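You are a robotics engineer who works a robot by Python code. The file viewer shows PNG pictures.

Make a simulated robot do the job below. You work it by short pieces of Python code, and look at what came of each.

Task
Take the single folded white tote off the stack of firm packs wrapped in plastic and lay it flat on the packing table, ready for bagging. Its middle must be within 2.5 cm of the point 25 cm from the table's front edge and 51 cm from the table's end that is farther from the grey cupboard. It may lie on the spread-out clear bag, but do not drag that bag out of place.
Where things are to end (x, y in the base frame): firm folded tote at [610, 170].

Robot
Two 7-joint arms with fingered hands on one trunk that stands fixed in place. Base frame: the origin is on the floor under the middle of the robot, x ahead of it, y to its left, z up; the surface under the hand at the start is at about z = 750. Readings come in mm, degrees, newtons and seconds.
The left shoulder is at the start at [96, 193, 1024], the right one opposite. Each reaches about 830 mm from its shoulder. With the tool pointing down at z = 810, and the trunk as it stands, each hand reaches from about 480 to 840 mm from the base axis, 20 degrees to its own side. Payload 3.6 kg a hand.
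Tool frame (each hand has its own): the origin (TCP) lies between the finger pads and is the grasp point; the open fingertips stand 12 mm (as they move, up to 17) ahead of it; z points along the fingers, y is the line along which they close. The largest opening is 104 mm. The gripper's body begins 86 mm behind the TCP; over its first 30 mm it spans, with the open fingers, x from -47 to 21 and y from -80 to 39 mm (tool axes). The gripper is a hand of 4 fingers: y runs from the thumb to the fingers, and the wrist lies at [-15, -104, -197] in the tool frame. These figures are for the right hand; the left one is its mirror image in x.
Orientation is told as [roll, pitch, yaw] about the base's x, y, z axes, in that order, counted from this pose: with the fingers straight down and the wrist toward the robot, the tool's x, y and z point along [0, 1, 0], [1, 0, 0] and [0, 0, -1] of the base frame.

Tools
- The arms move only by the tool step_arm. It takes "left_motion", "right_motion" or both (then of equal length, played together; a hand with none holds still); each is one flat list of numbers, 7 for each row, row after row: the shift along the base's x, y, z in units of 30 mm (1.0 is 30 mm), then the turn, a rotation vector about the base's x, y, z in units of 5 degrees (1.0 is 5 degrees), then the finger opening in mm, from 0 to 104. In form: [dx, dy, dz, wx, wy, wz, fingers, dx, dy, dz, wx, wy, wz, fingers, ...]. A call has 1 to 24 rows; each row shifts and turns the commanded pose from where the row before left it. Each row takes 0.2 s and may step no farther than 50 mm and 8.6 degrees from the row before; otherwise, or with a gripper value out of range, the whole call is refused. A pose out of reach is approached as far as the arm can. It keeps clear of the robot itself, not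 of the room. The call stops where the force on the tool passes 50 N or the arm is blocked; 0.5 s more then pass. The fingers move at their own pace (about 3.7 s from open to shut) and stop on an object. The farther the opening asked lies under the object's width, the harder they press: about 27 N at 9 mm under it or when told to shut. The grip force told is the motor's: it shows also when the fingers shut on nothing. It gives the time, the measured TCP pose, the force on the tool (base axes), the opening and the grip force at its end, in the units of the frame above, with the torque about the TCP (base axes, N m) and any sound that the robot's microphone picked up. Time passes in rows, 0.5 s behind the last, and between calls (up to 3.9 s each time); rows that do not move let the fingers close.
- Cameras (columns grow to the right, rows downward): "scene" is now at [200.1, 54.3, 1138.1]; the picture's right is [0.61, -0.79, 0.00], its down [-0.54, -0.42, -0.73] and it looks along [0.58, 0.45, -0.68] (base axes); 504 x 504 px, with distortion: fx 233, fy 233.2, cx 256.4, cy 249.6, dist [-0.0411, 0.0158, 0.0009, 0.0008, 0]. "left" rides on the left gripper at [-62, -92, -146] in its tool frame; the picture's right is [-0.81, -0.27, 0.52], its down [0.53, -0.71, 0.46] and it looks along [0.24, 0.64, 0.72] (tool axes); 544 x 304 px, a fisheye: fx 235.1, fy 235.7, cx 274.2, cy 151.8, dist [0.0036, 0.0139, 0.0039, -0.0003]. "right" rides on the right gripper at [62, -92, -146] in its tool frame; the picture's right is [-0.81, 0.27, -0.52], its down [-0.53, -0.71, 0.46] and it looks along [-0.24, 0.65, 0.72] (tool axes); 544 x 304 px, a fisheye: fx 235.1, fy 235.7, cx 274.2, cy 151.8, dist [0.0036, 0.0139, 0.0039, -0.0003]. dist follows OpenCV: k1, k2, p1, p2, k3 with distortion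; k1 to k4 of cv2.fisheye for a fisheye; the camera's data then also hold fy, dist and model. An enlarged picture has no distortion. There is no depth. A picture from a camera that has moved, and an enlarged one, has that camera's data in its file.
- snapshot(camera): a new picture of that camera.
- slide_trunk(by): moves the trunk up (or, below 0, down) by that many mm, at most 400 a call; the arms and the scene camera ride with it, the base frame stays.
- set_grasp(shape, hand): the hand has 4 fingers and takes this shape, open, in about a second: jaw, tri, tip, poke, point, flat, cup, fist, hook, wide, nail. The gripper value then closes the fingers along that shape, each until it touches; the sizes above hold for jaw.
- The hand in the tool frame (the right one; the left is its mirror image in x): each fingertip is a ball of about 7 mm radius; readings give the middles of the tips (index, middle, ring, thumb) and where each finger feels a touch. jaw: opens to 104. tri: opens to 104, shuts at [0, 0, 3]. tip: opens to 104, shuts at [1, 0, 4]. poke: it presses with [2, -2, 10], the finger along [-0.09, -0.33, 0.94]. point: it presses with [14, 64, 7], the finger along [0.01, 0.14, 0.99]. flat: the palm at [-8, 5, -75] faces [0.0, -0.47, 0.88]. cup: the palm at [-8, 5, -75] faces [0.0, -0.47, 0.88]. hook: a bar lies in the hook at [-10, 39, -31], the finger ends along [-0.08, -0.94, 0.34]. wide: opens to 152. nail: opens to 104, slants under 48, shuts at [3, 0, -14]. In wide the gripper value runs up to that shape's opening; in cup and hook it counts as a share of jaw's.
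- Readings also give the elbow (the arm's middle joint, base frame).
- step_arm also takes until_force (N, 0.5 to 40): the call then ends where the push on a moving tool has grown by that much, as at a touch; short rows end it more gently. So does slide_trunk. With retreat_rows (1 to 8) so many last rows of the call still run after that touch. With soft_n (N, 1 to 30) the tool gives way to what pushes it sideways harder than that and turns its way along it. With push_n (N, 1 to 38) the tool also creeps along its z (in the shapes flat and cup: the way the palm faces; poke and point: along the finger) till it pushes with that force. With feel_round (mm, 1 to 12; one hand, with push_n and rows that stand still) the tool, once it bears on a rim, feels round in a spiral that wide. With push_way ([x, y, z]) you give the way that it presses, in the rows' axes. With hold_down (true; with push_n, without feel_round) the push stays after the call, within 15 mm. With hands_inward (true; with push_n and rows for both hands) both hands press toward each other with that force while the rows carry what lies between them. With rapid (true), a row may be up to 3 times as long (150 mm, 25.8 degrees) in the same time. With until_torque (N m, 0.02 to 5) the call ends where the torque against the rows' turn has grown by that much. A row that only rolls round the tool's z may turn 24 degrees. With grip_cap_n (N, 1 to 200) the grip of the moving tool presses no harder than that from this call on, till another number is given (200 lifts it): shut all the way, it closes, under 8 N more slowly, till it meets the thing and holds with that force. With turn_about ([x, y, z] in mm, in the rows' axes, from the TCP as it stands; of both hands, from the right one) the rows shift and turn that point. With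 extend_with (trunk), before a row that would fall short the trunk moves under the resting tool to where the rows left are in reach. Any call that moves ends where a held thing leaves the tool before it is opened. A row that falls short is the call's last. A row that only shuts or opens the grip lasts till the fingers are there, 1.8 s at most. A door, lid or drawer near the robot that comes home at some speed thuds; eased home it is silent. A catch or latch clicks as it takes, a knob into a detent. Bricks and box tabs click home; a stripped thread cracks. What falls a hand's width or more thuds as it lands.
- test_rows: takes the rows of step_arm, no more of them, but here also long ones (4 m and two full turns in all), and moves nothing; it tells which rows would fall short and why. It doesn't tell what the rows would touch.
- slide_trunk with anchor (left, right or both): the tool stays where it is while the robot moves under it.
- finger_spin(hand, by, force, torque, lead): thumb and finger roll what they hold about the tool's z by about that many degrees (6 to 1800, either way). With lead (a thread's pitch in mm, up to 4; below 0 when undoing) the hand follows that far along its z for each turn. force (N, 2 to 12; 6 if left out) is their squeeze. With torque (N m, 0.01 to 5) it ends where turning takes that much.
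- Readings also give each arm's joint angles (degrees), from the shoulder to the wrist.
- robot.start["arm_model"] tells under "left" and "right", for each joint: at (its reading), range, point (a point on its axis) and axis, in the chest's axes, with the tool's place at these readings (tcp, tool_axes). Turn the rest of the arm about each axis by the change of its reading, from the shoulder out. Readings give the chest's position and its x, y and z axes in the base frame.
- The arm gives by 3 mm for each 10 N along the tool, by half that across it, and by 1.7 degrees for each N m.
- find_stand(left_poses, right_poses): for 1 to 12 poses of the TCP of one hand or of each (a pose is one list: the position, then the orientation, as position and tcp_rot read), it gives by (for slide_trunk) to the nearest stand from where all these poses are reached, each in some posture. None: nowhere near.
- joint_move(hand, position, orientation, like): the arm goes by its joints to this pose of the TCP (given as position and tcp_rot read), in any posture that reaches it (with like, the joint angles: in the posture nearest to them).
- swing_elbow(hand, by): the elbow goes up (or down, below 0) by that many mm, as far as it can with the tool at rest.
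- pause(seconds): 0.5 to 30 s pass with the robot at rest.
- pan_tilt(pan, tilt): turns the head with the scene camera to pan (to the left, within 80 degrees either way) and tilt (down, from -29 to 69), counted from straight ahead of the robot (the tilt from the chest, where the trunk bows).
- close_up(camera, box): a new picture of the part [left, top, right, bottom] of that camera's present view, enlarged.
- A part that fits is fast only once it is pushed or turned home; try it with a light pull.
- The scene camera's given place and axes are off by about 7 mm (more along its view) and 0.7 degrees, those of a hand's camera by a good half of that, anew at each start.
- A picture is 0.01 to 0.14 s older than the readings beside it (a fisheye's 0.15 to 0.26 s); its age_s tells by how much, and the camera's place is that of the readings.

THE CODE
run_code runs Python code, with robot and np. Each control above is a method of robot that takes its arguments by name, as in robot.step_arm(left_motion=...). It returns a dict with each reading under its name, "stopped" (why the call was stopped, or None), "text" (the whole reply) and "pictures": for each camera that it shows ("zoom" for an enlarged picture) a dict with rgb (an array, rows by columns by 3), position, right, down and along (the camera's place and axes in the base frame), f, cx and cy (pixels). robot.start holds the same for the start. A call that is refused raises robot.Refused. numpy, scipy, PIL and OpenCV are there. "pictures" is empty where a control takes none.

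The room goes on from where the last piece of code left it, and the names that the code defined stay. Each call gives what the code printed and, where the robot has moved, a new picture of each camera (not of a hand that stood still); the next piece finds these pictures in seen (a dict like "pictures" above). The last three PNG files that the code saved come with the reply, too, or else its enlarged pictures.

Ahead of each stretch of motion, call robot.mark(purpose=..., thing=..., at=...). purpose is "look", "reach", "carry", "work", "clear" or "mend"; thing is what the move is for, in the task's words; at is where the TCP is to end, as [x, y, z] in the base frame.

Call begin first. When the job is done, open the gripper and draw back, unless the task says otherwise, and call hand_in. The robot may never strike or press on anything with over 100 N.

Request:
begin()

```text
The code runs in /workdir/runs/start0.
time: 0.0
left_position: [401.0, 434.9, 1050.3]
left_tcp_rot: [0.0, 0.0, 0.0]
left_wrist_force: [0.0, -0.3, -0.2]
left_torque: [-0.01, 0.01, 0.01]
left_finger_gap: 103.4
left_gripper_force: 0.0
left_shape: jaw
left_fingertips: [[-6.2, 57.5, 2.8], [11.1, 59.8, 3.4], [27.6, 59.9, -0.1], [-0.5, -57.7, 1.8]]
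left_joint angles: [39.1, 86.9, 47.3, 109.3, 91.7, -102.8, 17.4]
left_elbow: [115.0, 504.0, 1026.0]
right_position: [538.6, 62.8, 1009.3]
right_tcp_rot: [0.0, -0.1, 0.0]
right_wrist_force: [-0.6, 0.9, -0.6]
right_torque: [0.01, 0.0, 0.01]
right_finger_gap: 103.9
right_gripper_force: 0.0
right_shape: jaw
right_fingertips: [[5.3, 58.5, 2.9], [-11.3, 59.6, 3.5], [-27.6, 58.5, 0.0], [-0.3, -59.0, 2.0]]
right_joint angles: [149.6, 12.5, -83.5, 93.8, -103.5, 94.2, -99.9]
right_elbow: [379.1, -229.8, 1148.4]
trunk travel left (down, up): [-252.0, 285.0]
chest position: [79.0, -0.2, 1037.4]
chest axes: [[0.8021, 0.0003, -0.5972], [-0.0004, 1.0, 0.0], [0.5972, 0.0002, 0.8021]]
head pan, tilt: [37.5, 42.9]
at 0 s; pictures: scene, right, left
```

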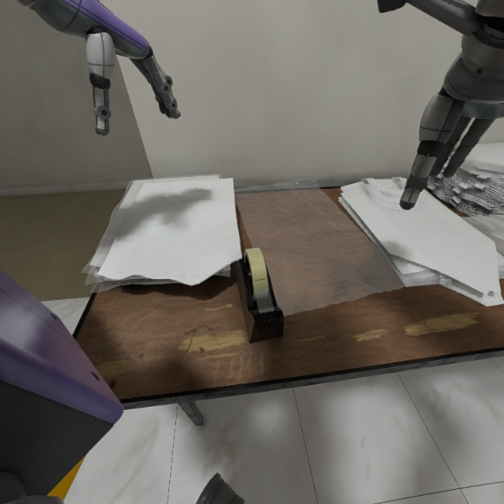

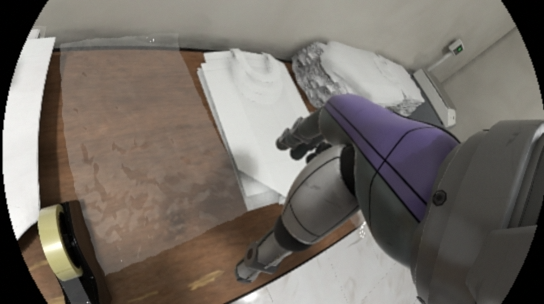

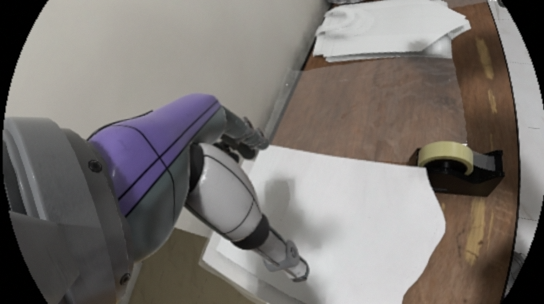

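```python
print(robot.start.keys())
print({k:(v if k!='rgb' else v.shape) for k,v in robot.start['pictures']['scene'].items()})
print({k:(v if k!='rgb' else v.shape) for k,v in robot.start['pictures']['right'].items()})
print(robot.start['arm_model'])
r=robot.close_up(camera='right',box=[280,20,460,140])
z0=r['pictures']['zoom']
print(r['text'])
print({k:(v if k!='rgb' else v.shape) for k,v in z0.items()})
```

```text
dict_keys(['stopped', 'text', 'time', 'left_position', 'left_tcp_rot', 'left_wrist_force', 'left_torque', 'left_finger_gap', 'left_gripper_force', 'left_shape', 'left_fingertips', 'left_joint angles', 'left_elbow', 'right_position', 'right_tcp_rot', 'right_wrist_force', 'right_torque', 'right_finger_gap', 'right_gripper_force', 'right_shape', 'right_fingertips', 'right_joint angles', 'right_elbow', 'trunk travel left (down, up)', 'chest position', 'chest axes', 'head pan, tilt', 'pictures', 'arm_model'])
{'position': array([ 200.1,   54.3, 1138.1]), 'right': array([ 0.6097, -0.7926,  0.    ]), 'down': array([-0.5396, -0.4151, -0.7324]), 'along': array([ 0.5805,  0.4466, -0.6808]), 'f': 233.0, 'cx': 256.4, 'cy': 249.6, 'fy': 233.2, 'dist': array([-0.0411,  0.0158,  0.0009,  0.0008,  0.    ]), 'model': 'radial', 'age_s': 0.05, 'rgb': (504, 504, 3)}
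{'position': array([ 446.8,  125. , 1155.5]), 'right': array([ 0.2749, -0.8103,  0.5175]), 'down': array([-0.7134, -0.5327, -0.4552]), 'along': array([ 0.6446, -0.244 , -0.7245]), 'f': 235.1, 'cx': 274.2, 'cy': 151.8, 'fy': 235.7, 'dist': array([ 0.0036,  0.0139,  0.0039, -0.0003]), 'model': 'fisheye', 'age_s': 0.201, 'rgb': (304, 544, 3)}
{'left': {'at': [39.13, 86.87, 47.27, 109.26, 91.74, -102.83, 17.39], 'range': [[-66.0, 170.0], [-23.0, 147.0], [-147.0, 147.0], [2.0, 144.0], [-164.0, 164.0], [-115.0, 115.0], [-172.0, 172.0]], 'point': [[20.0, 124.6, 0.0], [20.0, 192.6, 0.0], [23.2, 286.1, -4.0], [32.6, 505.3, 15.9], [38.6, 506.3, 112.3], [48.1, 449.3, 299.4], [100.9, 449.3, 284.0]], 'axis': [[0.0, -1.0, 0.0], [0.7757, 0.0, 0.631], [-0.0345, -0.9985, 0.0424], [0.9974, -0.0371, -0.062], [-0.0485, 0.2914, -0.9554], [-0.0838, -0.9543, -0.2868], [-0.9597, -0.0002, 0.2812]], 'slides': [False, False, False, False, False, False, False], 'tcp': [249.7, 434.3, 203.6], 'tool_axes': [[-0.0002, 1.0, 0.0001], [0.8021, 0.0001, 0.5972], [0.5972, 0.0002, -0.8021]]}, 'right': {'at': [149.59, 12.45, -83.48, 93.8, -103.55, 94.25, -99.93], 'range': [[-66.0, 170.0], [-23.0, 147.0], [-147.0, 147.0], [2.0, 144.0], [-164.0, 164.0], [-115.0, 115.0], [-172.0, 172.0]], 'point': [[20.0, -124.6, 0.0], [20.0, -192.6, 0.0], [66.3, -212.8, 78.8], [174.5, -231.6, 269.8], [186.9, -145.5, 311.9], [182.5, 46.9, 348.3], [235.3, 46.9, 332.9]], 'axis': [[0.0, -1.0, 0.0], [0.8625, 0.0, -0.5061], [0.4942, -0.2157, 0.8422], [-0.8693, -0.1109, 0.4817], [-0.0223, 0.9823, 0.1859], [-0.2764, 0.1727, -0.9454], [0.9598, -0.0005, -0.2807]], 'slides': [False, False, False, False, False, False, False], 'tcp': [384.1, 61.8, 252.6], 'tool_axes': [[0.0006, 1.0, 0.0], [0.8018, -0.0004, 0.5976], [0.5976, -0.0003, -0.8018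]]}}
2.07 times; it has an f, cx and cy of its own
{'position': array([ 446.8,  125. , 1155.5]), 'right': array([ 0.2749, -0.8103,  0.5175]), 'down': array([-0.7134, -0.5327, -0.4552]), 'along': array([ 0.6446, -0.244 , -0.7245]), 'f': 485.5, 'cx': -12.1, 'cy': 480.7, 'age_s': 0.201, 'rgb': (544, 544, 3)}
at 0 s; pictures: 002_zoom.png
```

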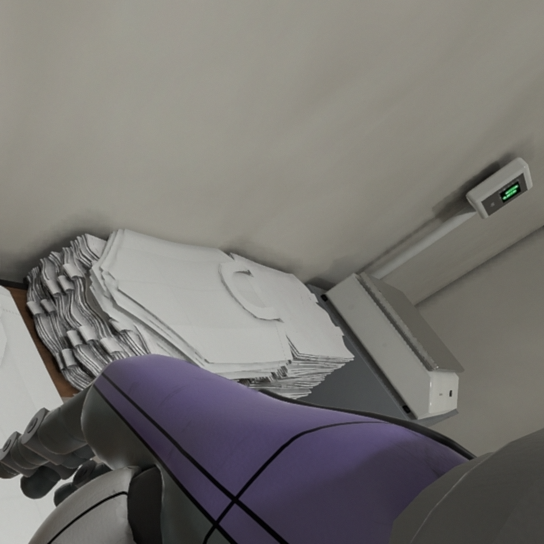

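```python
from PIL import Image
import cv2
def save(p,name,s=1):
    im=Image.fromarray(p['rgb'] if isinstance(p,dict) else p)
    if s!=1: im=im.resize((int(im.width*s),int(im.height*s)),Image.LANCZOS)
    im.save(name)
zs1=robot.close_up(camera='scene',box=[70,140,260,330])['pictures']['zoom']
zs2=robot.close_up(camera='scene',box=[75,225,165,315])['pictures']['zoom']
zs3=robot.close_up(camera='scene',box=[165,225,255,315])['pictures']['zoom']
save(zs1,'a.png',2);save(zs2,'b.png',2);save(zs3,'c.png',2)
```

```text
at 0 s; pictures: a.png, b.png, c.png
```

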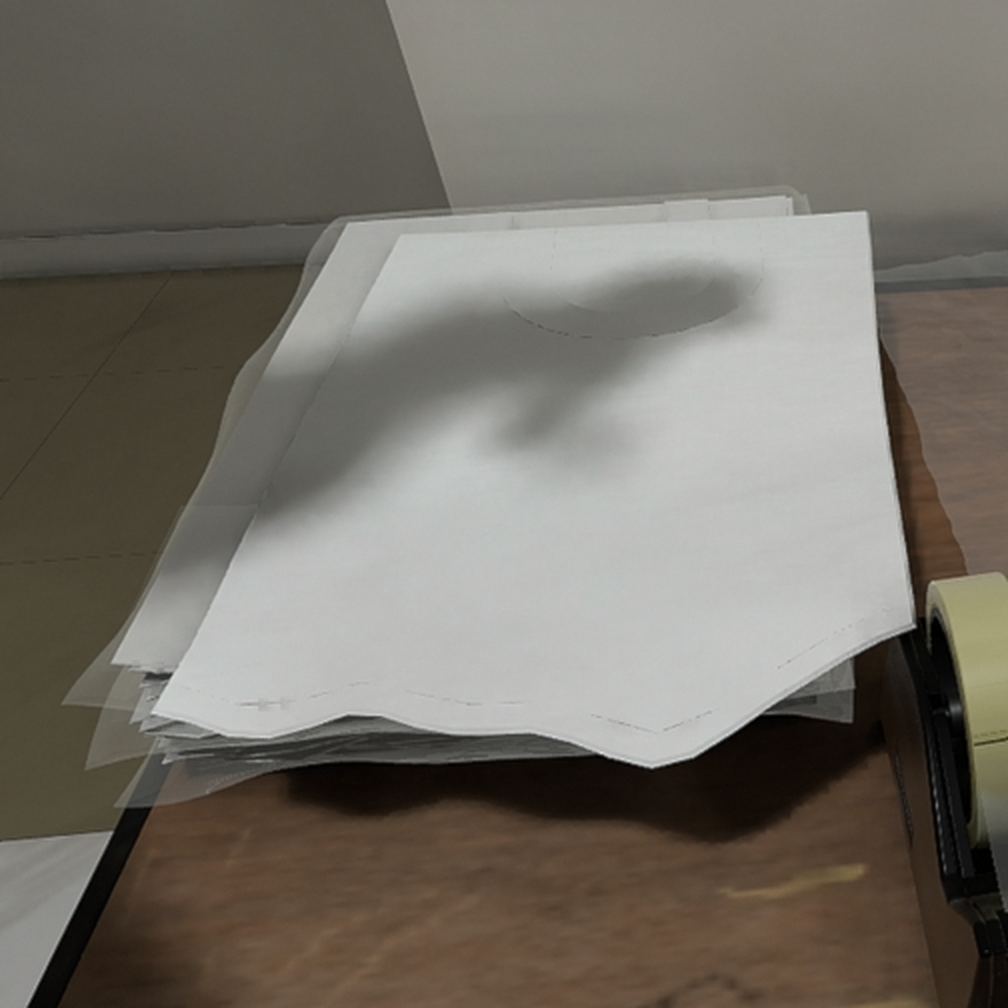

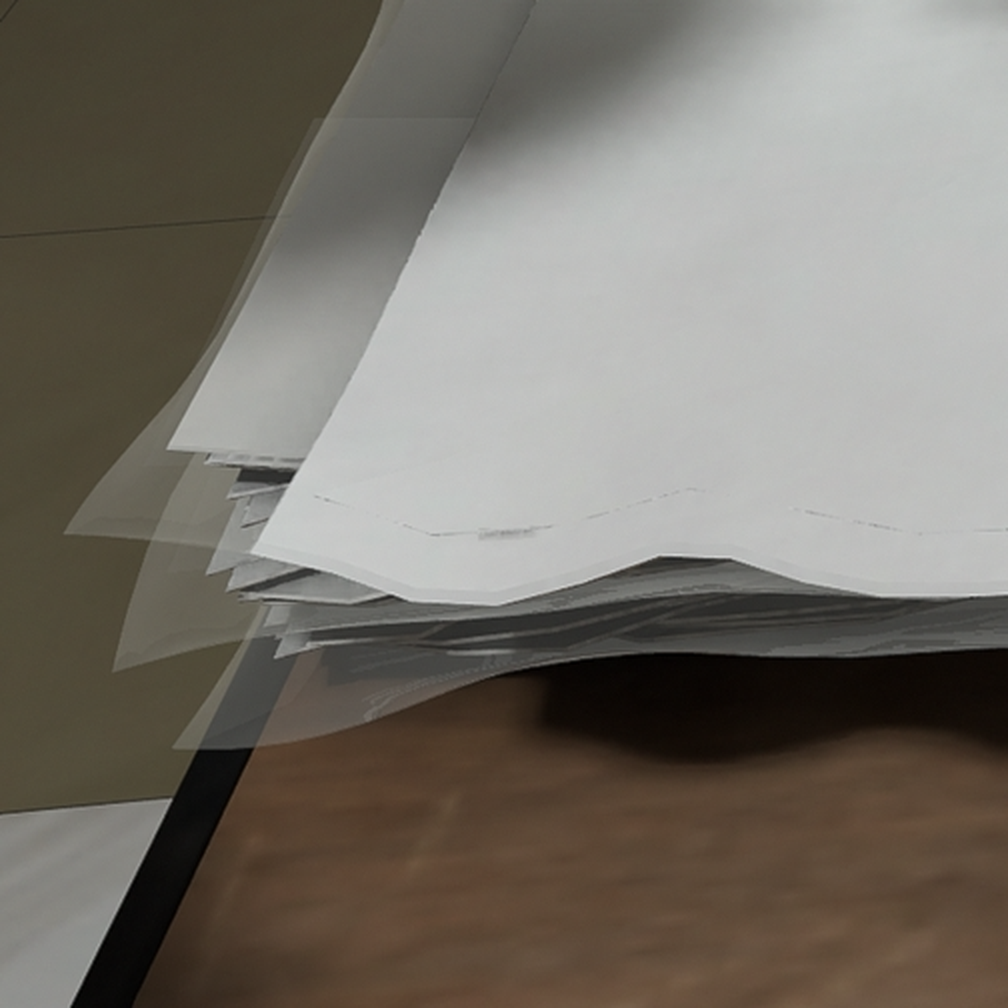

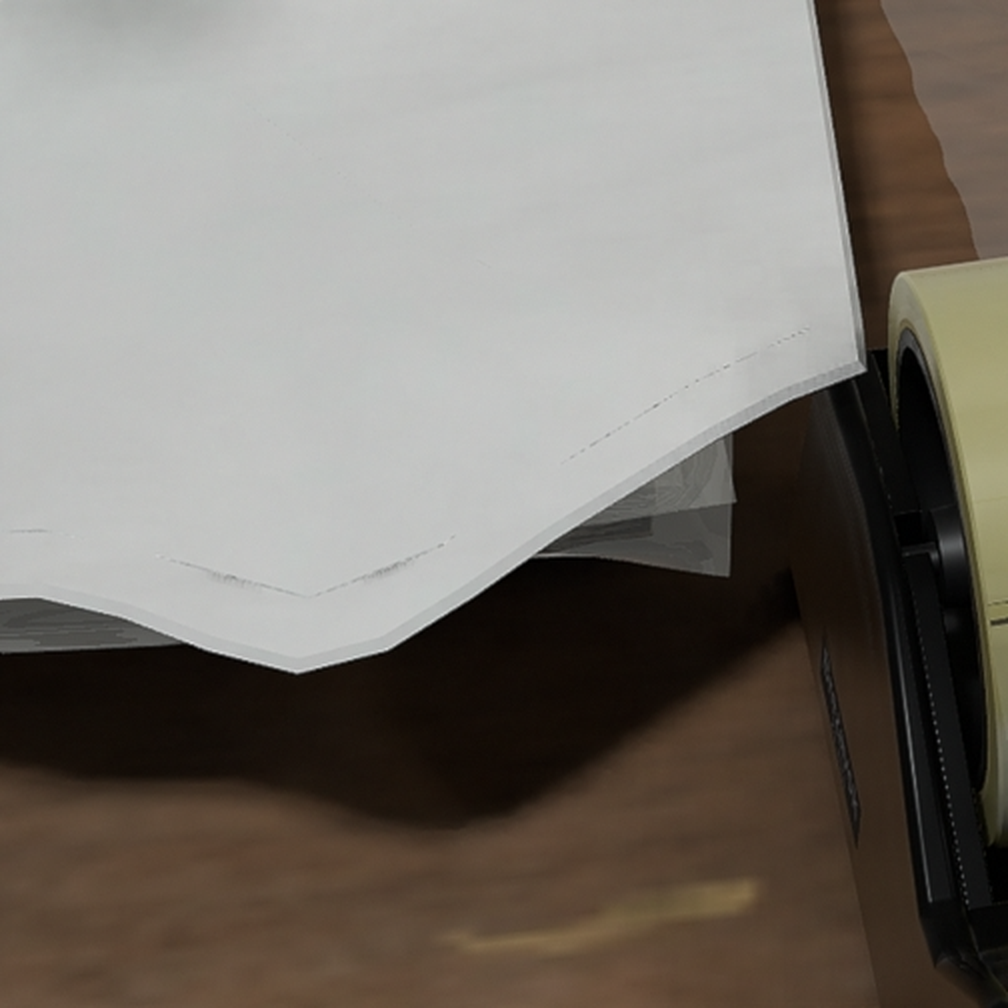

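```python
def ray(p,u,v):
    K=np.array([[p['f'],0,p['cx']],[0,p.get('fy',p['f']),p['cy']],[0,0,1.]])
    pt=np.array([[[u,v]]],float)
    m=p.get('model')
    if m=='fisheye': xy=cv2.fisheye.undistortPoints(pt,K,np.array(p['dist'],float))[0,0]
    elif m=='radial': xy=cv2.undistortPoints(pt,K,np.array(p['dist'],float))[0,0]
    else: xy=np.array([(u-p['cx'])/p['f'],(v-p['cy'])/p.get('fy',p['f'])])
    d=xy[0]*np.array(p['right'])+xy[1]*np.array(p['down'])+np.array(p['along'])
    return np.array(p['position'],float),d/np.linalg.norm(d)
def onz(p,u,v,z):
    o,d=ray(p,u,v); return o+d*(z-o[2])/d[2]
def proj(p,X):
    X=np.atleast_2d(np.array(X,float))-np.array(p['position'])
    c=np.stack([X@np.array(p['right']),X@np.array(p['down']),X@np.array(p['along'])],1)
    m=p.get('model'); fx=p['f']; fy=p.get('fy',fx)
    if m=='fisheye':
        r=np.hypot(c[:,0],c[:,1]); th=np.arctan2(r,c[:,2]); k=p['dist']
        td=th*(1+k[0]*th**2+k[1]*th**4+k[2]*th**6+k[3]*th**8)
        x=td*c[:,0]/np.maximum(r,1e-9); y=td*c[:,1]/np.maximum(r,1e-9)
    else:
        x=c[:,0]/c[:,2]; y=c[:,1]/c[:,2]
        if m=='radial':
            k1,k2,p1,p2,k3=p['dist']; r2=x*x+y*y; s=1+k1*r2+k2*r2**2+k3*r2**3
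            x,y=x*s+2*p1*x*y+p2*(r2+2*x*x), y*s+p1*(r2+2*y*y)+2*p2*x*y
        x=np.where(c[:,2]>0,x,1e4)
    return np.stack([fx*x+p['cx'],fy*y+p['cy']],1)
def tri(*obs):
    A=np.zeros((3,3));b=np.zeros(3);R=[]
    for p,u,v in obs:
        o,d=ray(p,u,v);M=np.eye(3)-np.outer(d,d);A+=M;b+=M@o;R.append((o,M))
    X=np.linalg.solve(A,b)
    return X.round(1),[round(float(np.linalg.norm(M@(X-o))),1) for o,M in R]
def ortho(p,z,x0=100,x1=1000,y0=-200,y1=900,s=1.0,grid=True):
    xs=np.arange(x1,x0,-1/s);ys=np.arange(y1,y0,-1/s)
    Y,X=np.meshgrid(ys,xs)
    uv=proj(p,np.stack([X.ravel(),Y.ravel(),np.full(X.size,z)],1)).astype(np.float32)
    im=cv2.remap(np.ascontiguousarray(p['rgb']),uv[:,0].reshape(X.shape),uv[:,1].reshape(X.shape),cv2.INTER_CUBIC)
    if grid:
        for x in range(int(np.ceil(x0/100)*100),x1,100):
            r=int((x1-x)*s);cv2.line(im,(0,r),(im.shape[1],r),(0,200,255),1);cv2.putText(im,str(x),(2,r-2),0,0.45,(255,255,0),1)
        for y in range(int(np.ceil(y0/100)*100),y1,100):
            c=int((y1-y)*s);cv2.line(im,(c,0),(c,im.shape[0]),(0,200,255),1);cv2.putText(im,str(y),(c+2,12),0,0.45,(255,255,0),1)
    return im
P0=robot.start['pictures']
zl1=robot.close_up(camera='left',box=[340,130,510,300])['pictures']['zoom']
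zl2=robot.close_up(camera='left',box=[190,120,370,300])['pictures']['zoom']
zr1=robot.close_up(camera='right',box=[0,170,130,300])['pictures']['zoom']
save(zl1,'a.png',2);save(zl2,'b.png',2);save(zr1,'c.png',2)
```

```text
at 0 s; pictures: a.png, b.png, c.png
```

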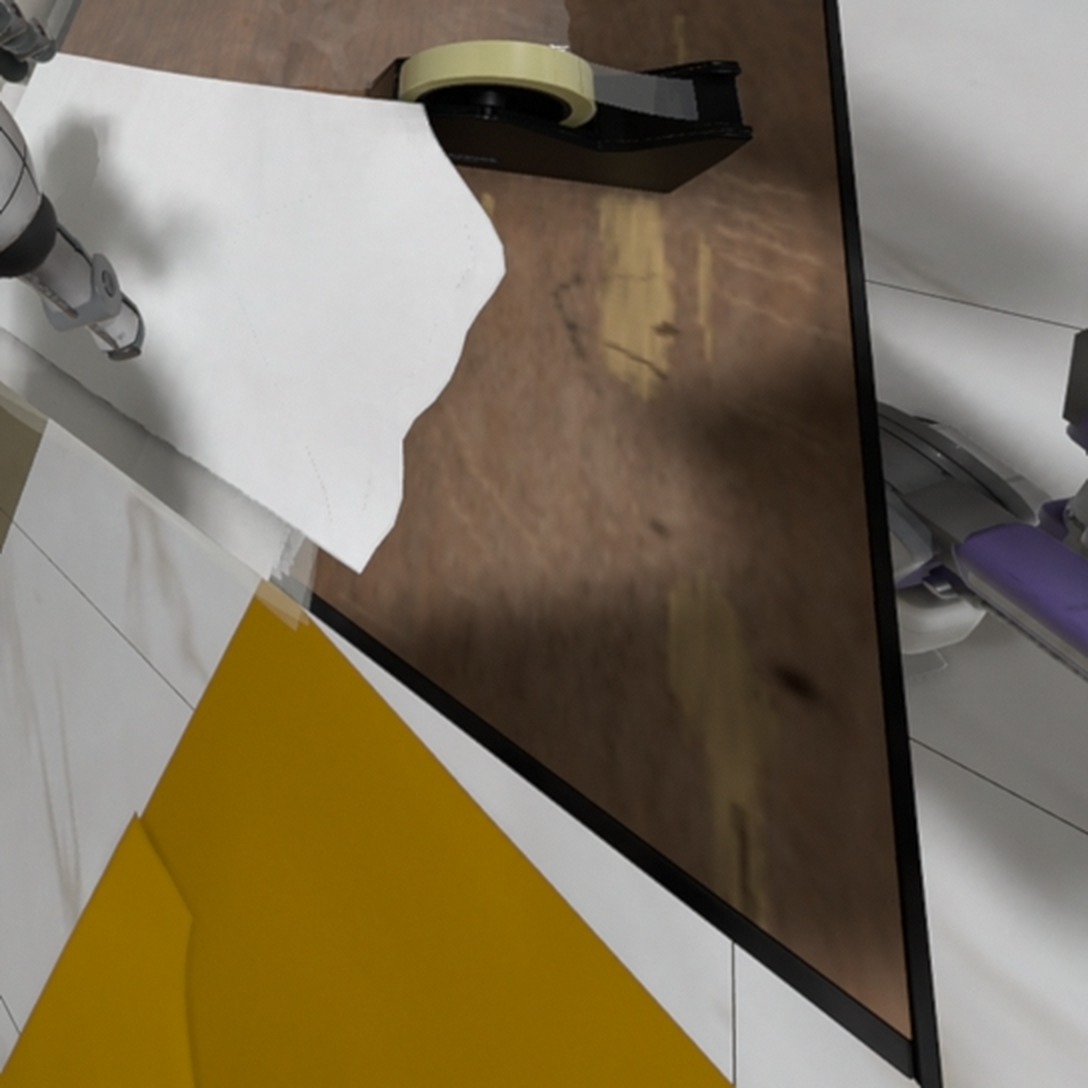

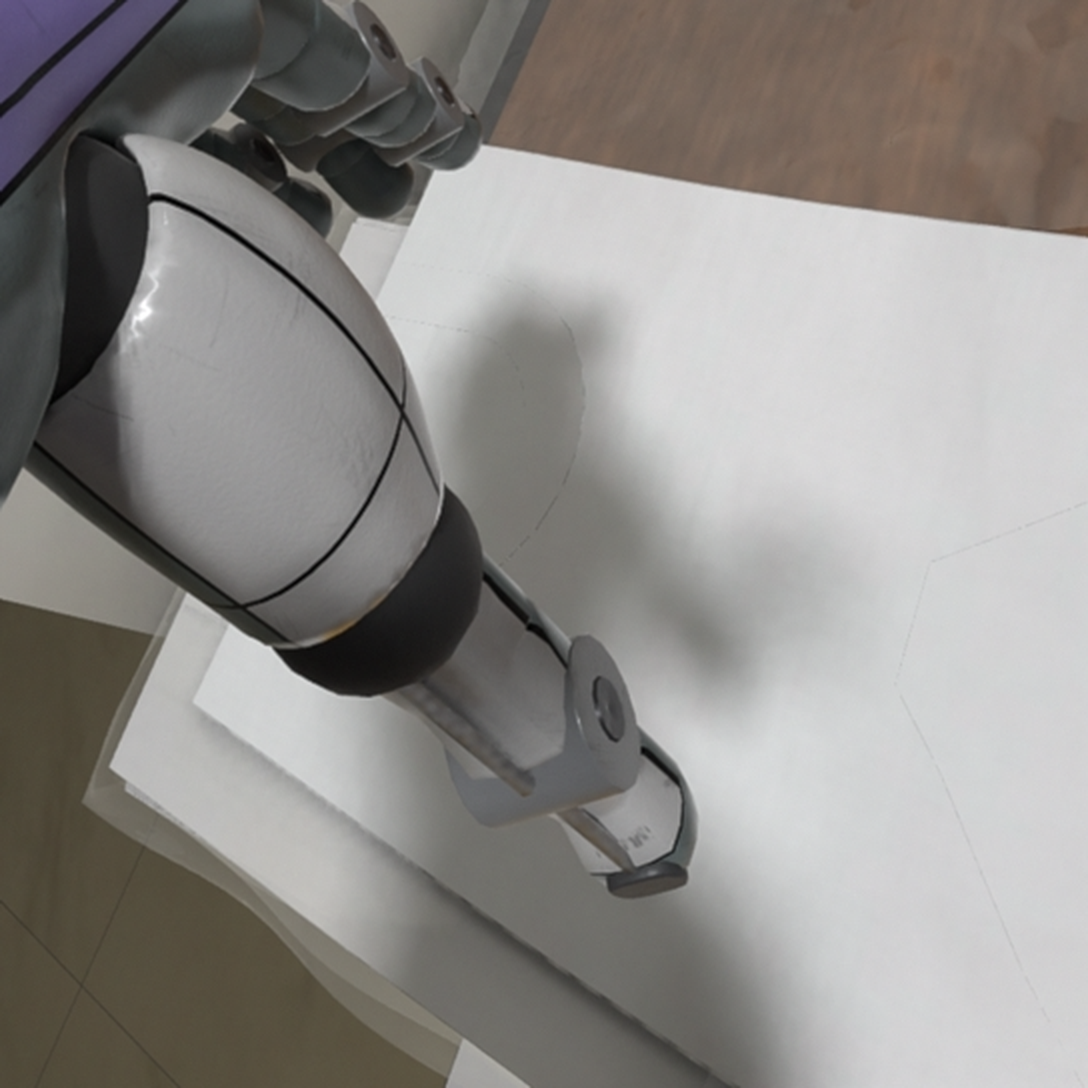

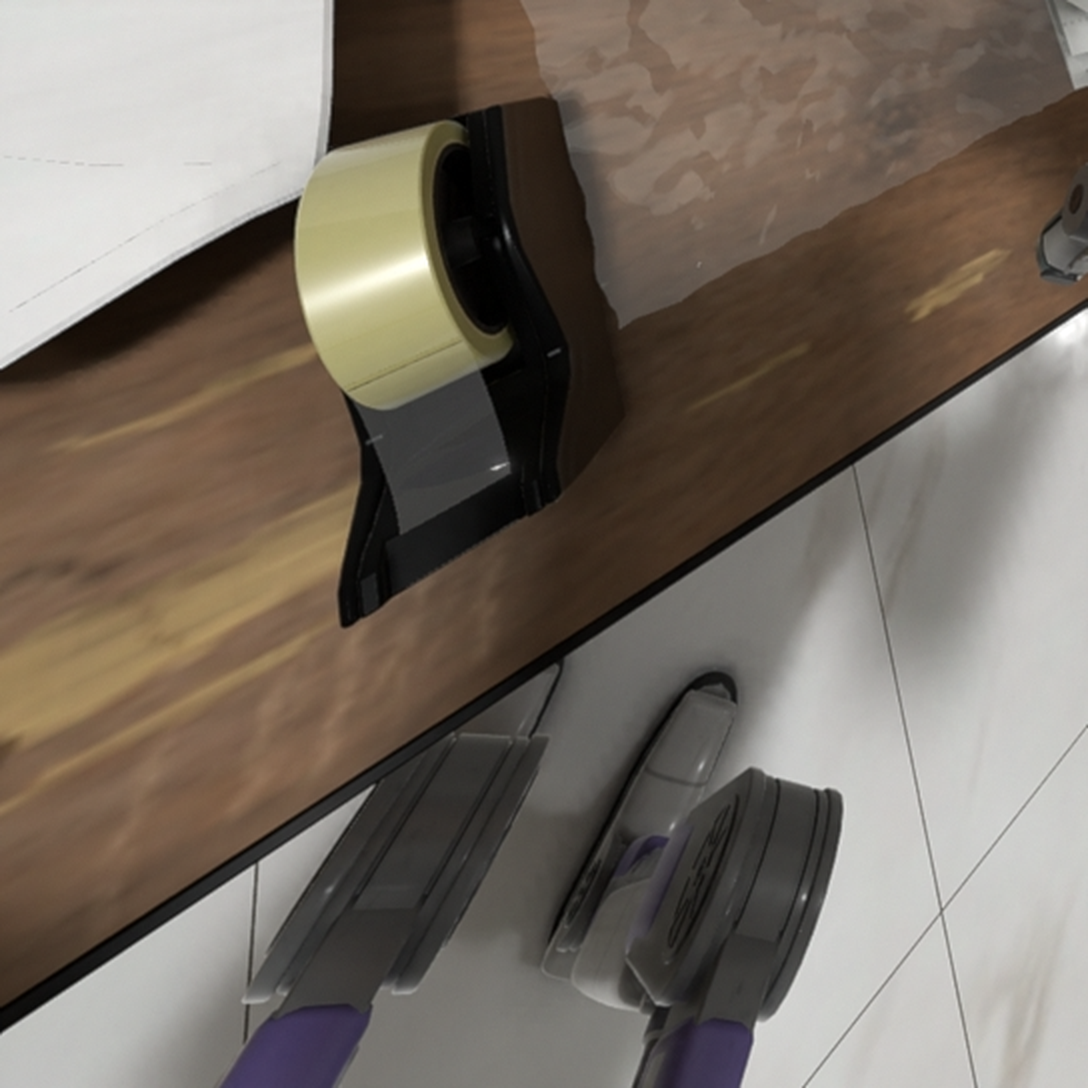

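```python
h=lambda p,u,v:(p,(u-0.5)/2,(v-0.5)/2)
print('FL',tri(h(zs1,153,713),h(zl1,360,573)))
print('FL',tri(h(zs2,251,553),h(zl1,360,573)))
print('FR',tri(h(zs3,865,371),h(zl1,425,104)))
print('tip1',tri(h(zs3,299,673),h(zl1,505,272)))
print('tip2',tri(h(zs3,389,650),h(zl1,503,246)))
print('BL',tri(h(zs1,398,235),h(zl2,194,702)))
print('stackBL',tri(h(zs1,346,223),h(zl2,110,767)))
print('stackFL',tri(h(zs2,167,448),h(zl1,270,580)))
print('disp', tri(h(zl1,750,135),h(zr1,345,626)))
save(ortho(P0['scene'],750),'a.png');save(ortho(P0['left'],750),'b.png');save(ortho(P0['right'],750),'c.png')
```

```text
FL (array([240.5, 447.1, 825.1]), [0.2, 0.2])
FL (array([240.2, 447.2, 825.1]), [0.1, 0.1])
FR (array([432.3, 266.8, 824.9]), [0.5, 0.5])
tip1 (array([331.8, 297.8, 818.9]), [0.2, 0.2])
tip2 (array([343.1, 289.5, 819.7]), [0.3, 0.3])
BL (array([498.3, 705.7, 819. ]), [0.6, 0.6])
stackBL (array([496.5, 762.8, 809.6]), [0.2, 0.2])
stackFL (array([244.5, 497.2, 814.2]), [0.4, 0.4])
disp (array([343.4, 170.4, 832.9]), [1.2, 1.2])
at 0 s; pictures: a.png, b.png, c.png
```

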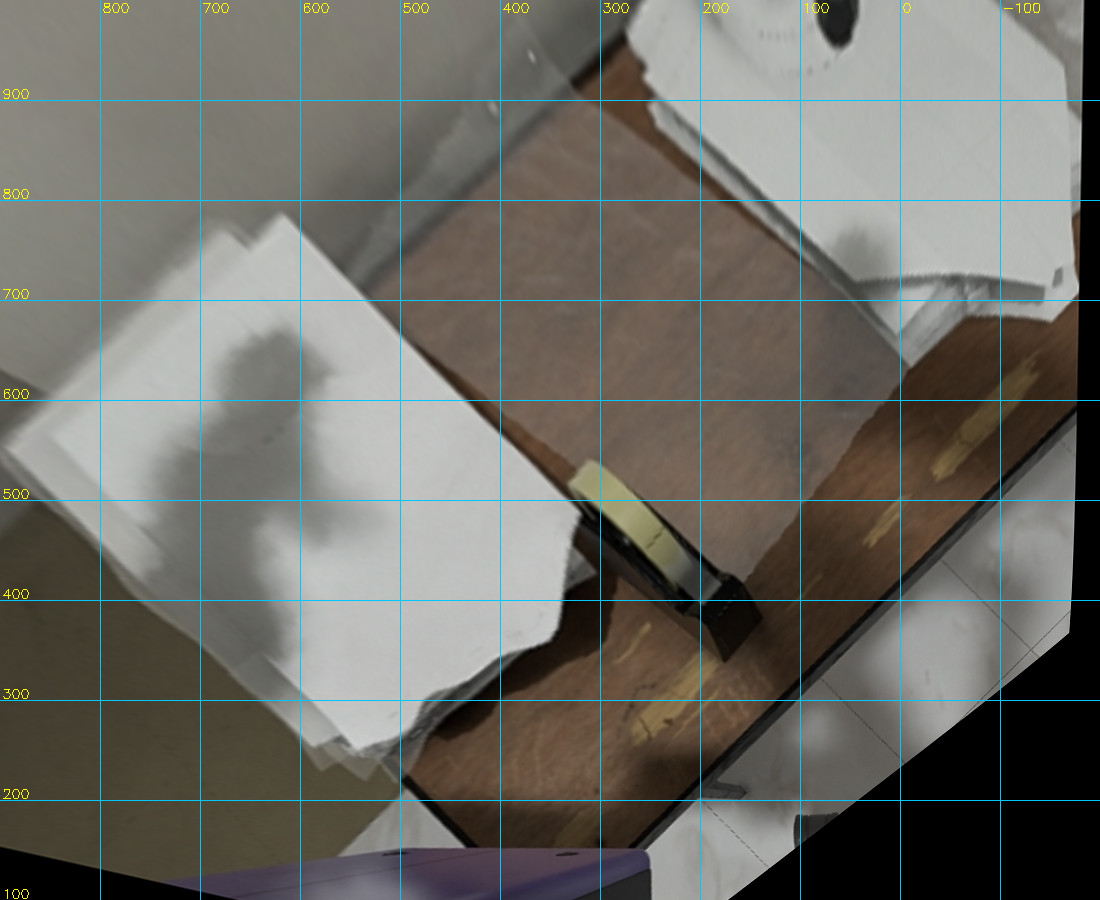

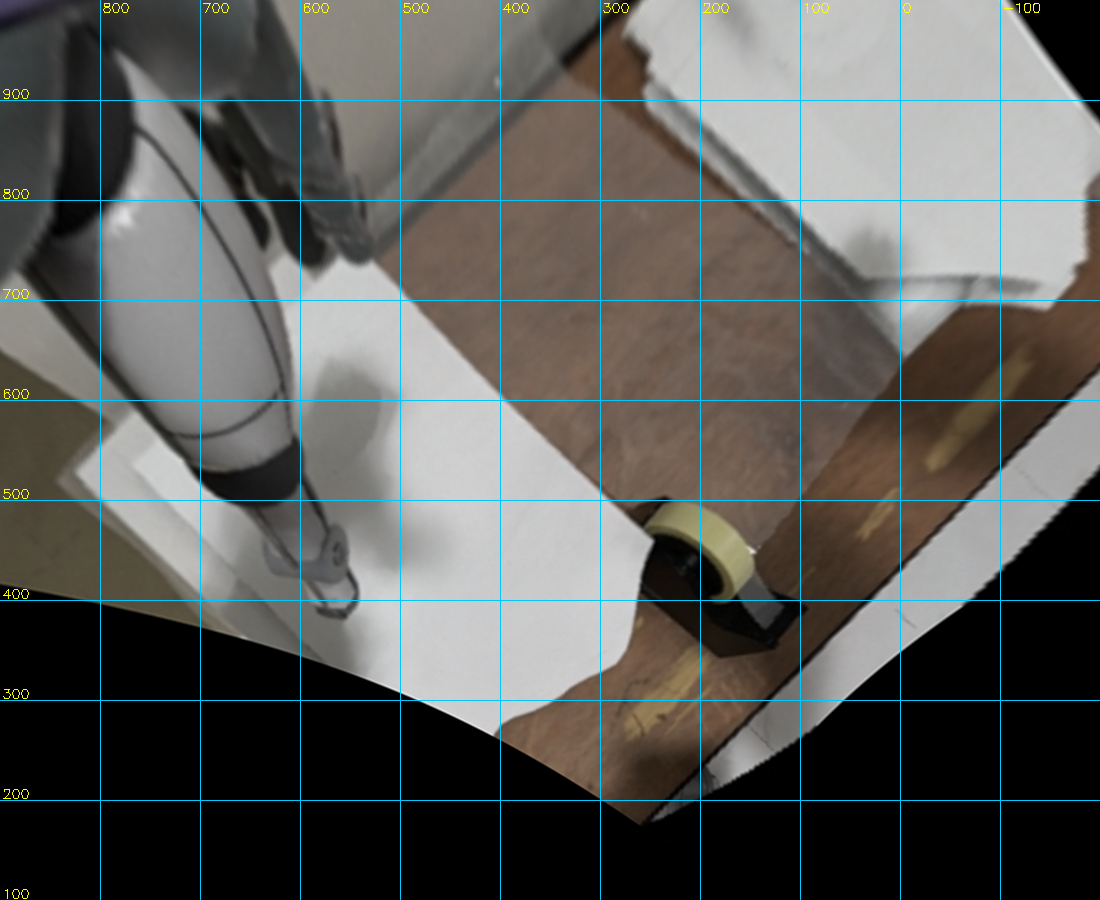

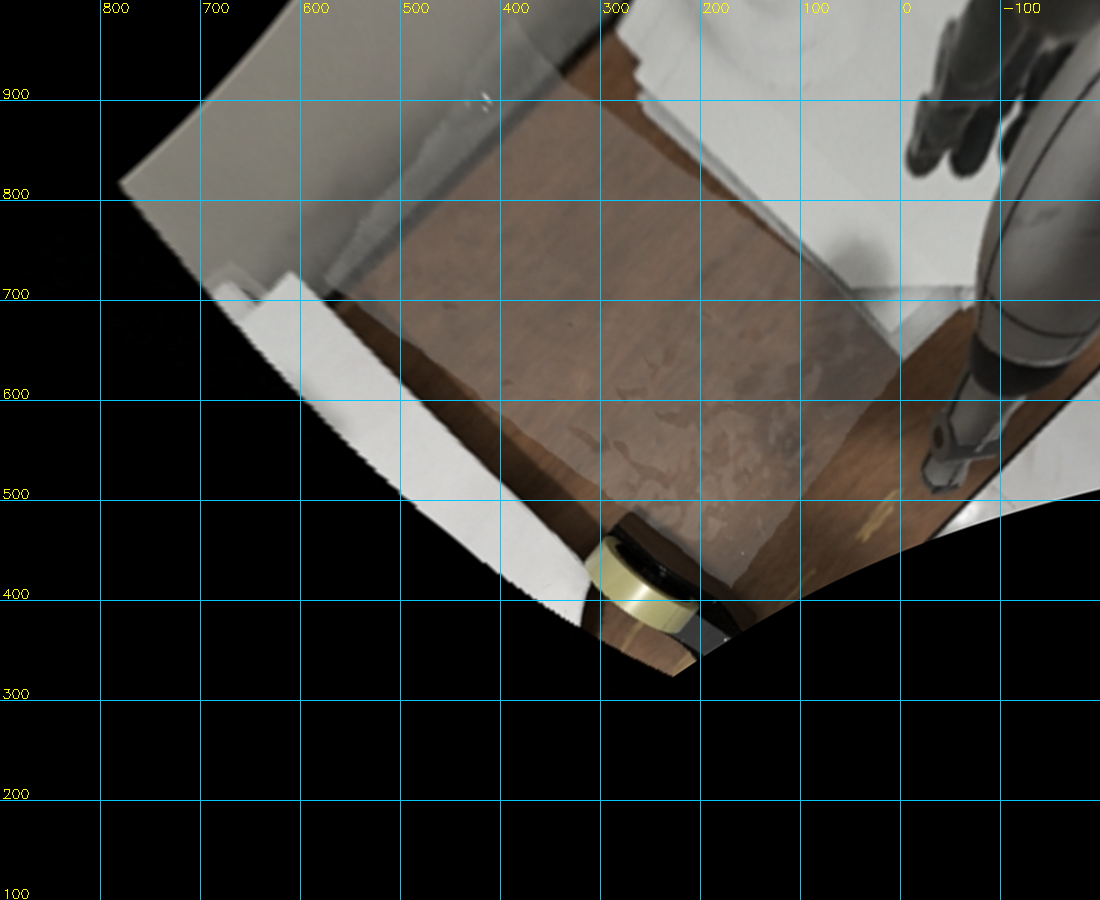

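```python
s2=np.sqrt(.5)
A_=np.array([s2,s2,0]);B_=np.array([-s2,s2,0]);Z_=np.array([0,0,1.])
def W(a,b,z): return a*A_+b*B_+z*Z_
def T(X): X=np.array(X,float); return np.array([X@A_,X@B_,X[2]]).round(1)
def orthoT(ps,z,a0=280,a1=950,b0=-520,b1=230,s=1.4,step=50,grid=True):
    if isinstance(ps,dict): ps=[ps]
    as_=np.arange(a1,a0,-1/s);bs=np.arange(b1,b0,-1/s)
    Bm,Am=np.meshgrid(bs,as_)
    X=Am.ravel()[:,None]*A_+Bm.ravel()[:,None]*B_+z*Z_
    out=np.zeros(Am.shape+(3,),np.uint8)
    for p in ps:
        uv=proj(p,X).astype(np.float32);u=uv[:,0].reshape(Am.shape);v=uv[:,1].reshape(Am.shape)
        im=cv2.remap(np.ascontiguousarray(p['rgb']),u,v,cv2.INTER_CUBIC)
        m=(u>1)&(v>1)&(u<p['rgb'].shape[1]-2)&(v<p['rgb'].shape[0]-2)
        out[m]=im[m]
    if grid:
        g=out.copy()
        for x in range(int(np.ceil(a0/step)*step),a1,step):
            r=int(round((a1-x)*s));cv2.line(g,(0,r),(g.shape[1],r),(0,200,255),1)
        for y in range(int(np.ceil(b0/step)*step),b1,step):
            c=int(round((b1-y)*s));cv2.line(g,(c,0),(c,g.shape[0]),(0,200,255),1)
        out=cv2.addWeighted(out,0.65,g,0.35,0)
        for x in range(int(np.ceil(a0/step)*step),a1,step): cv2.putText(out,str(x),(2,int((a1-x)*s)-2),0,0.45,(255,0,0),1)
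        for y in range(int(np.ceil(b0/step)*step),b1,step): cv2.putText(out,str(y),(int((b1-y)*s)+2,12),0,0.45,(255,0,0),1)
    return out
def zoom(cam,box): return robot.close_up(camera=cam,box=[int(v) for v in box])['pictures']['zoom']
S0=[zoom('scene',[x,y,x+130,y+130]) for x in (60,170,280,374) for y in (160,270)]
R0=[zoom('right',[x,y,x+130,y+130]) for x in (0,100,200) for y in (0,90,174)]
L0=[zoom('left',[x,y,x+130,y+130]) for x in (190,290,400) for y in (0,90,174)]
save(orthoT([P0['scene']]+S0,750),'a.png');save(orthoT([P0['right']]+R0,750),'b.png');save(orthoT([P0['left']]+L0,822),'c.png')
print(T([610,170,750]))
```

```text
[ 551.5 -311.1  750. ]
at 0 s; pictures: a.png, b.png, c.png
```

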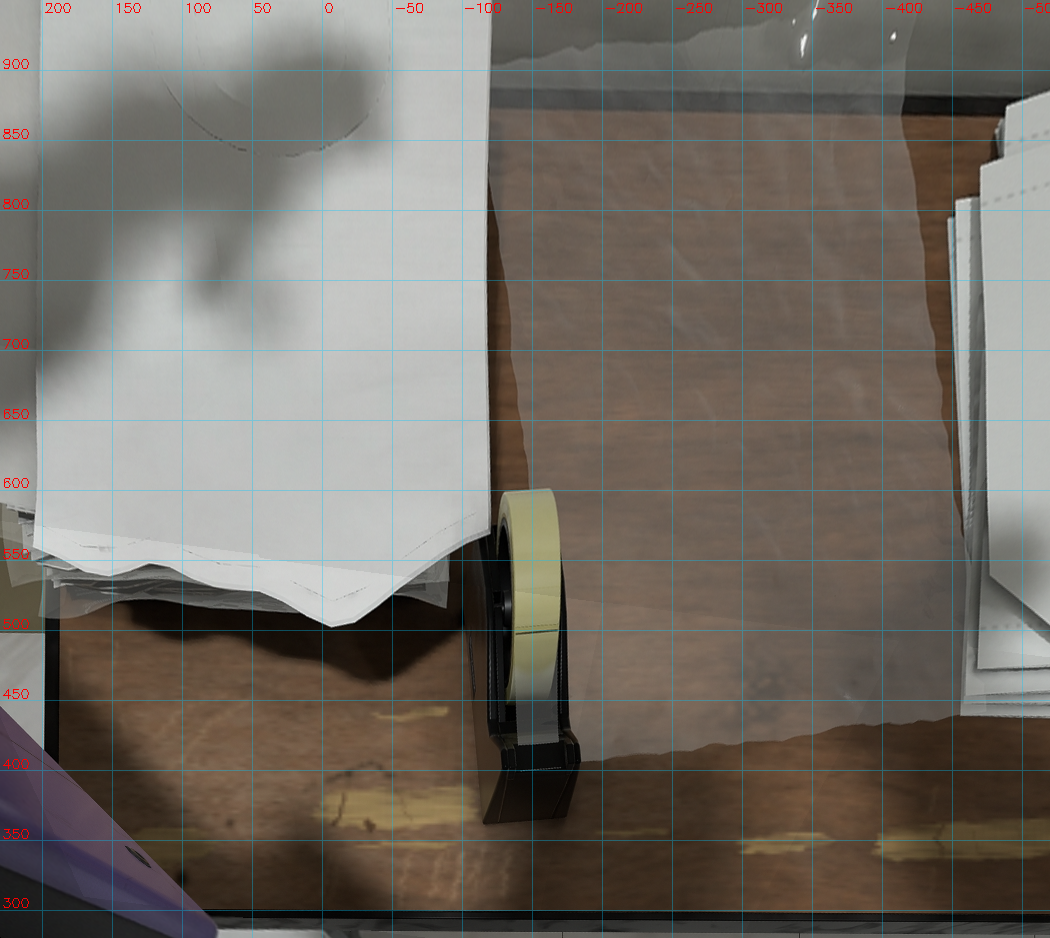

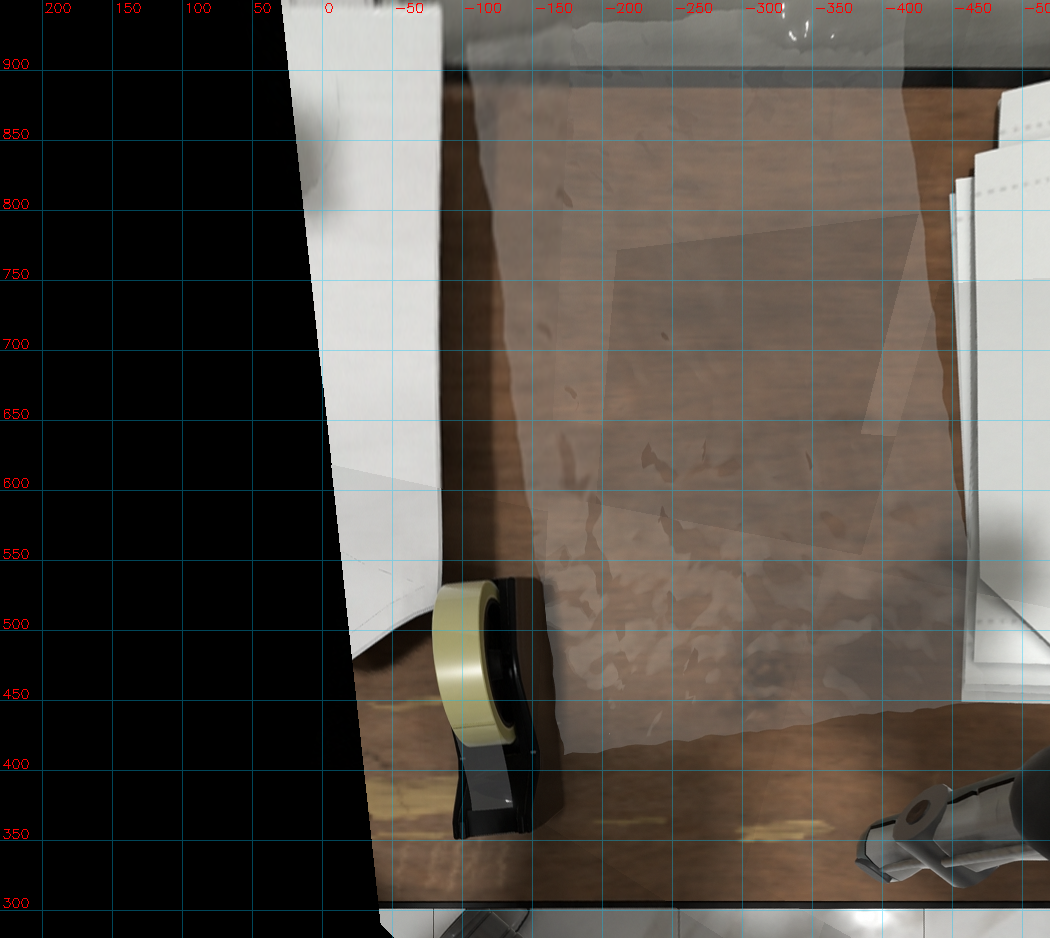

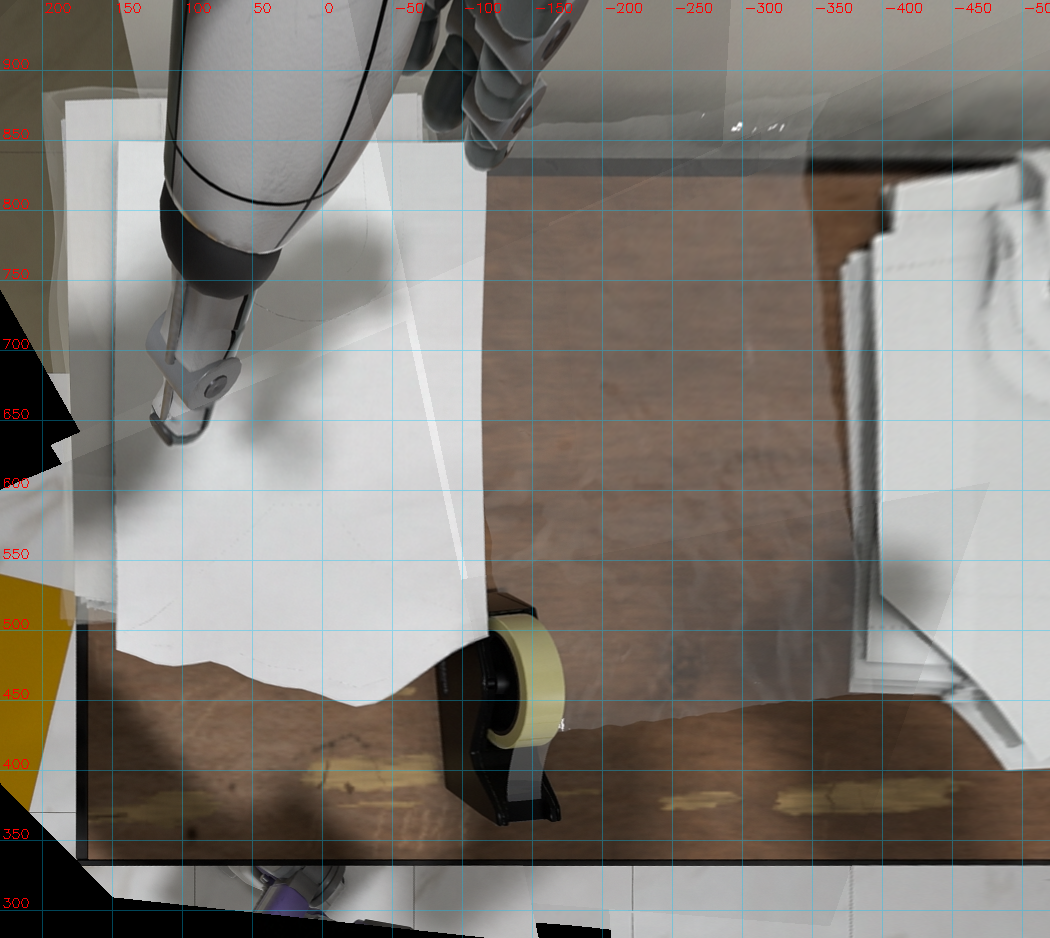

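```python
from scipy.spatial.transform import Rotation as Ro, Slerp
from scipy.optimize import least_squares
Rref=np.array([[0,1,0],[1,0,0],[0,0,-1.]]).T
def R_of(e): return Ro.from_euler('xyz',e,degrees=True).as_matrix()@Rref
import warnings; warnings.filterwarnings('ignore')
def e_of(R): return Ro.from_matrix(R@Rref.T).as_euler('xyz',degrees=True)
def Rup(yaw,tilt,roll=0):
    # thumb on top; z heading yaw, tilted down by tilt
    c,s=np.cos(np.radians(yaw)),np.sin(np.radians(yaw));t=np.radians(tilt)
    z=np.array([c*np.cos(t),s*np.cos(t),-np.sin(t)]);y=np.array([-c*np.sin(t),-s*np.sin(t),-np.cos(t)])
    R=np.stack([np.cross(y,z),y,z],1)
    return R@Ro.from_euler('z',roll,degrees=True).as_matrix()
def pose(p,R): return [float(v) for v in list(p)+list(e_of(R))]
for hand in ('left','right'):
  for yaw in (30,45,60):
    ps=[pose(W(420,-30,820),Rup(yaw,1)),pose(W(475,-30,820),Rup(yaw,1)),pose(W(475,-20,930),Rup(yaw,-5)),pose(W(380,-356,930),Rup(yaw,-5)),pose(W(380,-356,790),Rup(yaw,8)),pose(W(330,-356,770),Rup(yaw,30))]
    r=robot.find_stand(**{hand+'_poses':ps})
    print(hand,yaw,r['text'])
AM=robot.start['arm_model']
def fk(hand,q,st):
    m=AM[hand];C=np.array(st['chest axes']).T;c=np.array(st['chest position'])
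    R=np.eye(3);t=np.zeros(3);pts=[]
    for i in range(7):
        p=np.array(m['point'][i]);ax=np.array(m['axis'][i]);ax=ax/np.linalg.norm(ax)
        pts.append(R@p+t)
        Ri=Ro.from_rotvec(ax*np.radians(q[i]-m['at'][i])).as_matrix()
        t=R@(p-Ri@p)+t;R=R@Ri
    return C@(R@np.array(m['tcp'])+t)+c, C@R@np.array(m['tool_axes']).T, np.array(pts)@C.T+c
for hand in ('left','right'):
    p,R,pts=fk(hand,robot.start[hand+'_joint angles'],robot.start);print(p.round(1),R.round(2),pts.round(0))
zh=zoom('scene',[20,0,190,170]);zh2=zoom('scene',[330,40,504,214]);save(zh,'a.png',2);save(zh2,'b.png',2)
```

```text
left 30 by: None
left 45 by: 200.0
left 60 by: None
right 30 by: 200.0
right 45 by: 100.0
right 60 by: 0.0
[ 400.8  434.2 1051.8] [[-0.  1.  0.]
 [ 1.  0.  0.]
 [ 0.  0. -1.]] [[  95.  124. 1025.]
 [  95.  192. 1025.]
 [  95.  286. 1020.]
 [ 114.  505. 1031.]
 [ 177.  506. 1105.]
 [ 296.  449. 1249.]
 [ 329.  449. 1205.]]
[ 538.    61.6 1010.6] [[ 0.  1. -0.]
 [ 1. -0.  0.]
 [ 0. -0. -1.]] [[  95. -125. 1025.]
 [  95. -193. 1025.]
 [ 179. -213. 1061.]
 [ 380. -232. 1150.]
 [ 415. -146. 1176.]
 [ 434.   47. 1208.]
 [ 467.   47. 1164.]]
at 0 s; pictures: scene, a.png, b.png
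```

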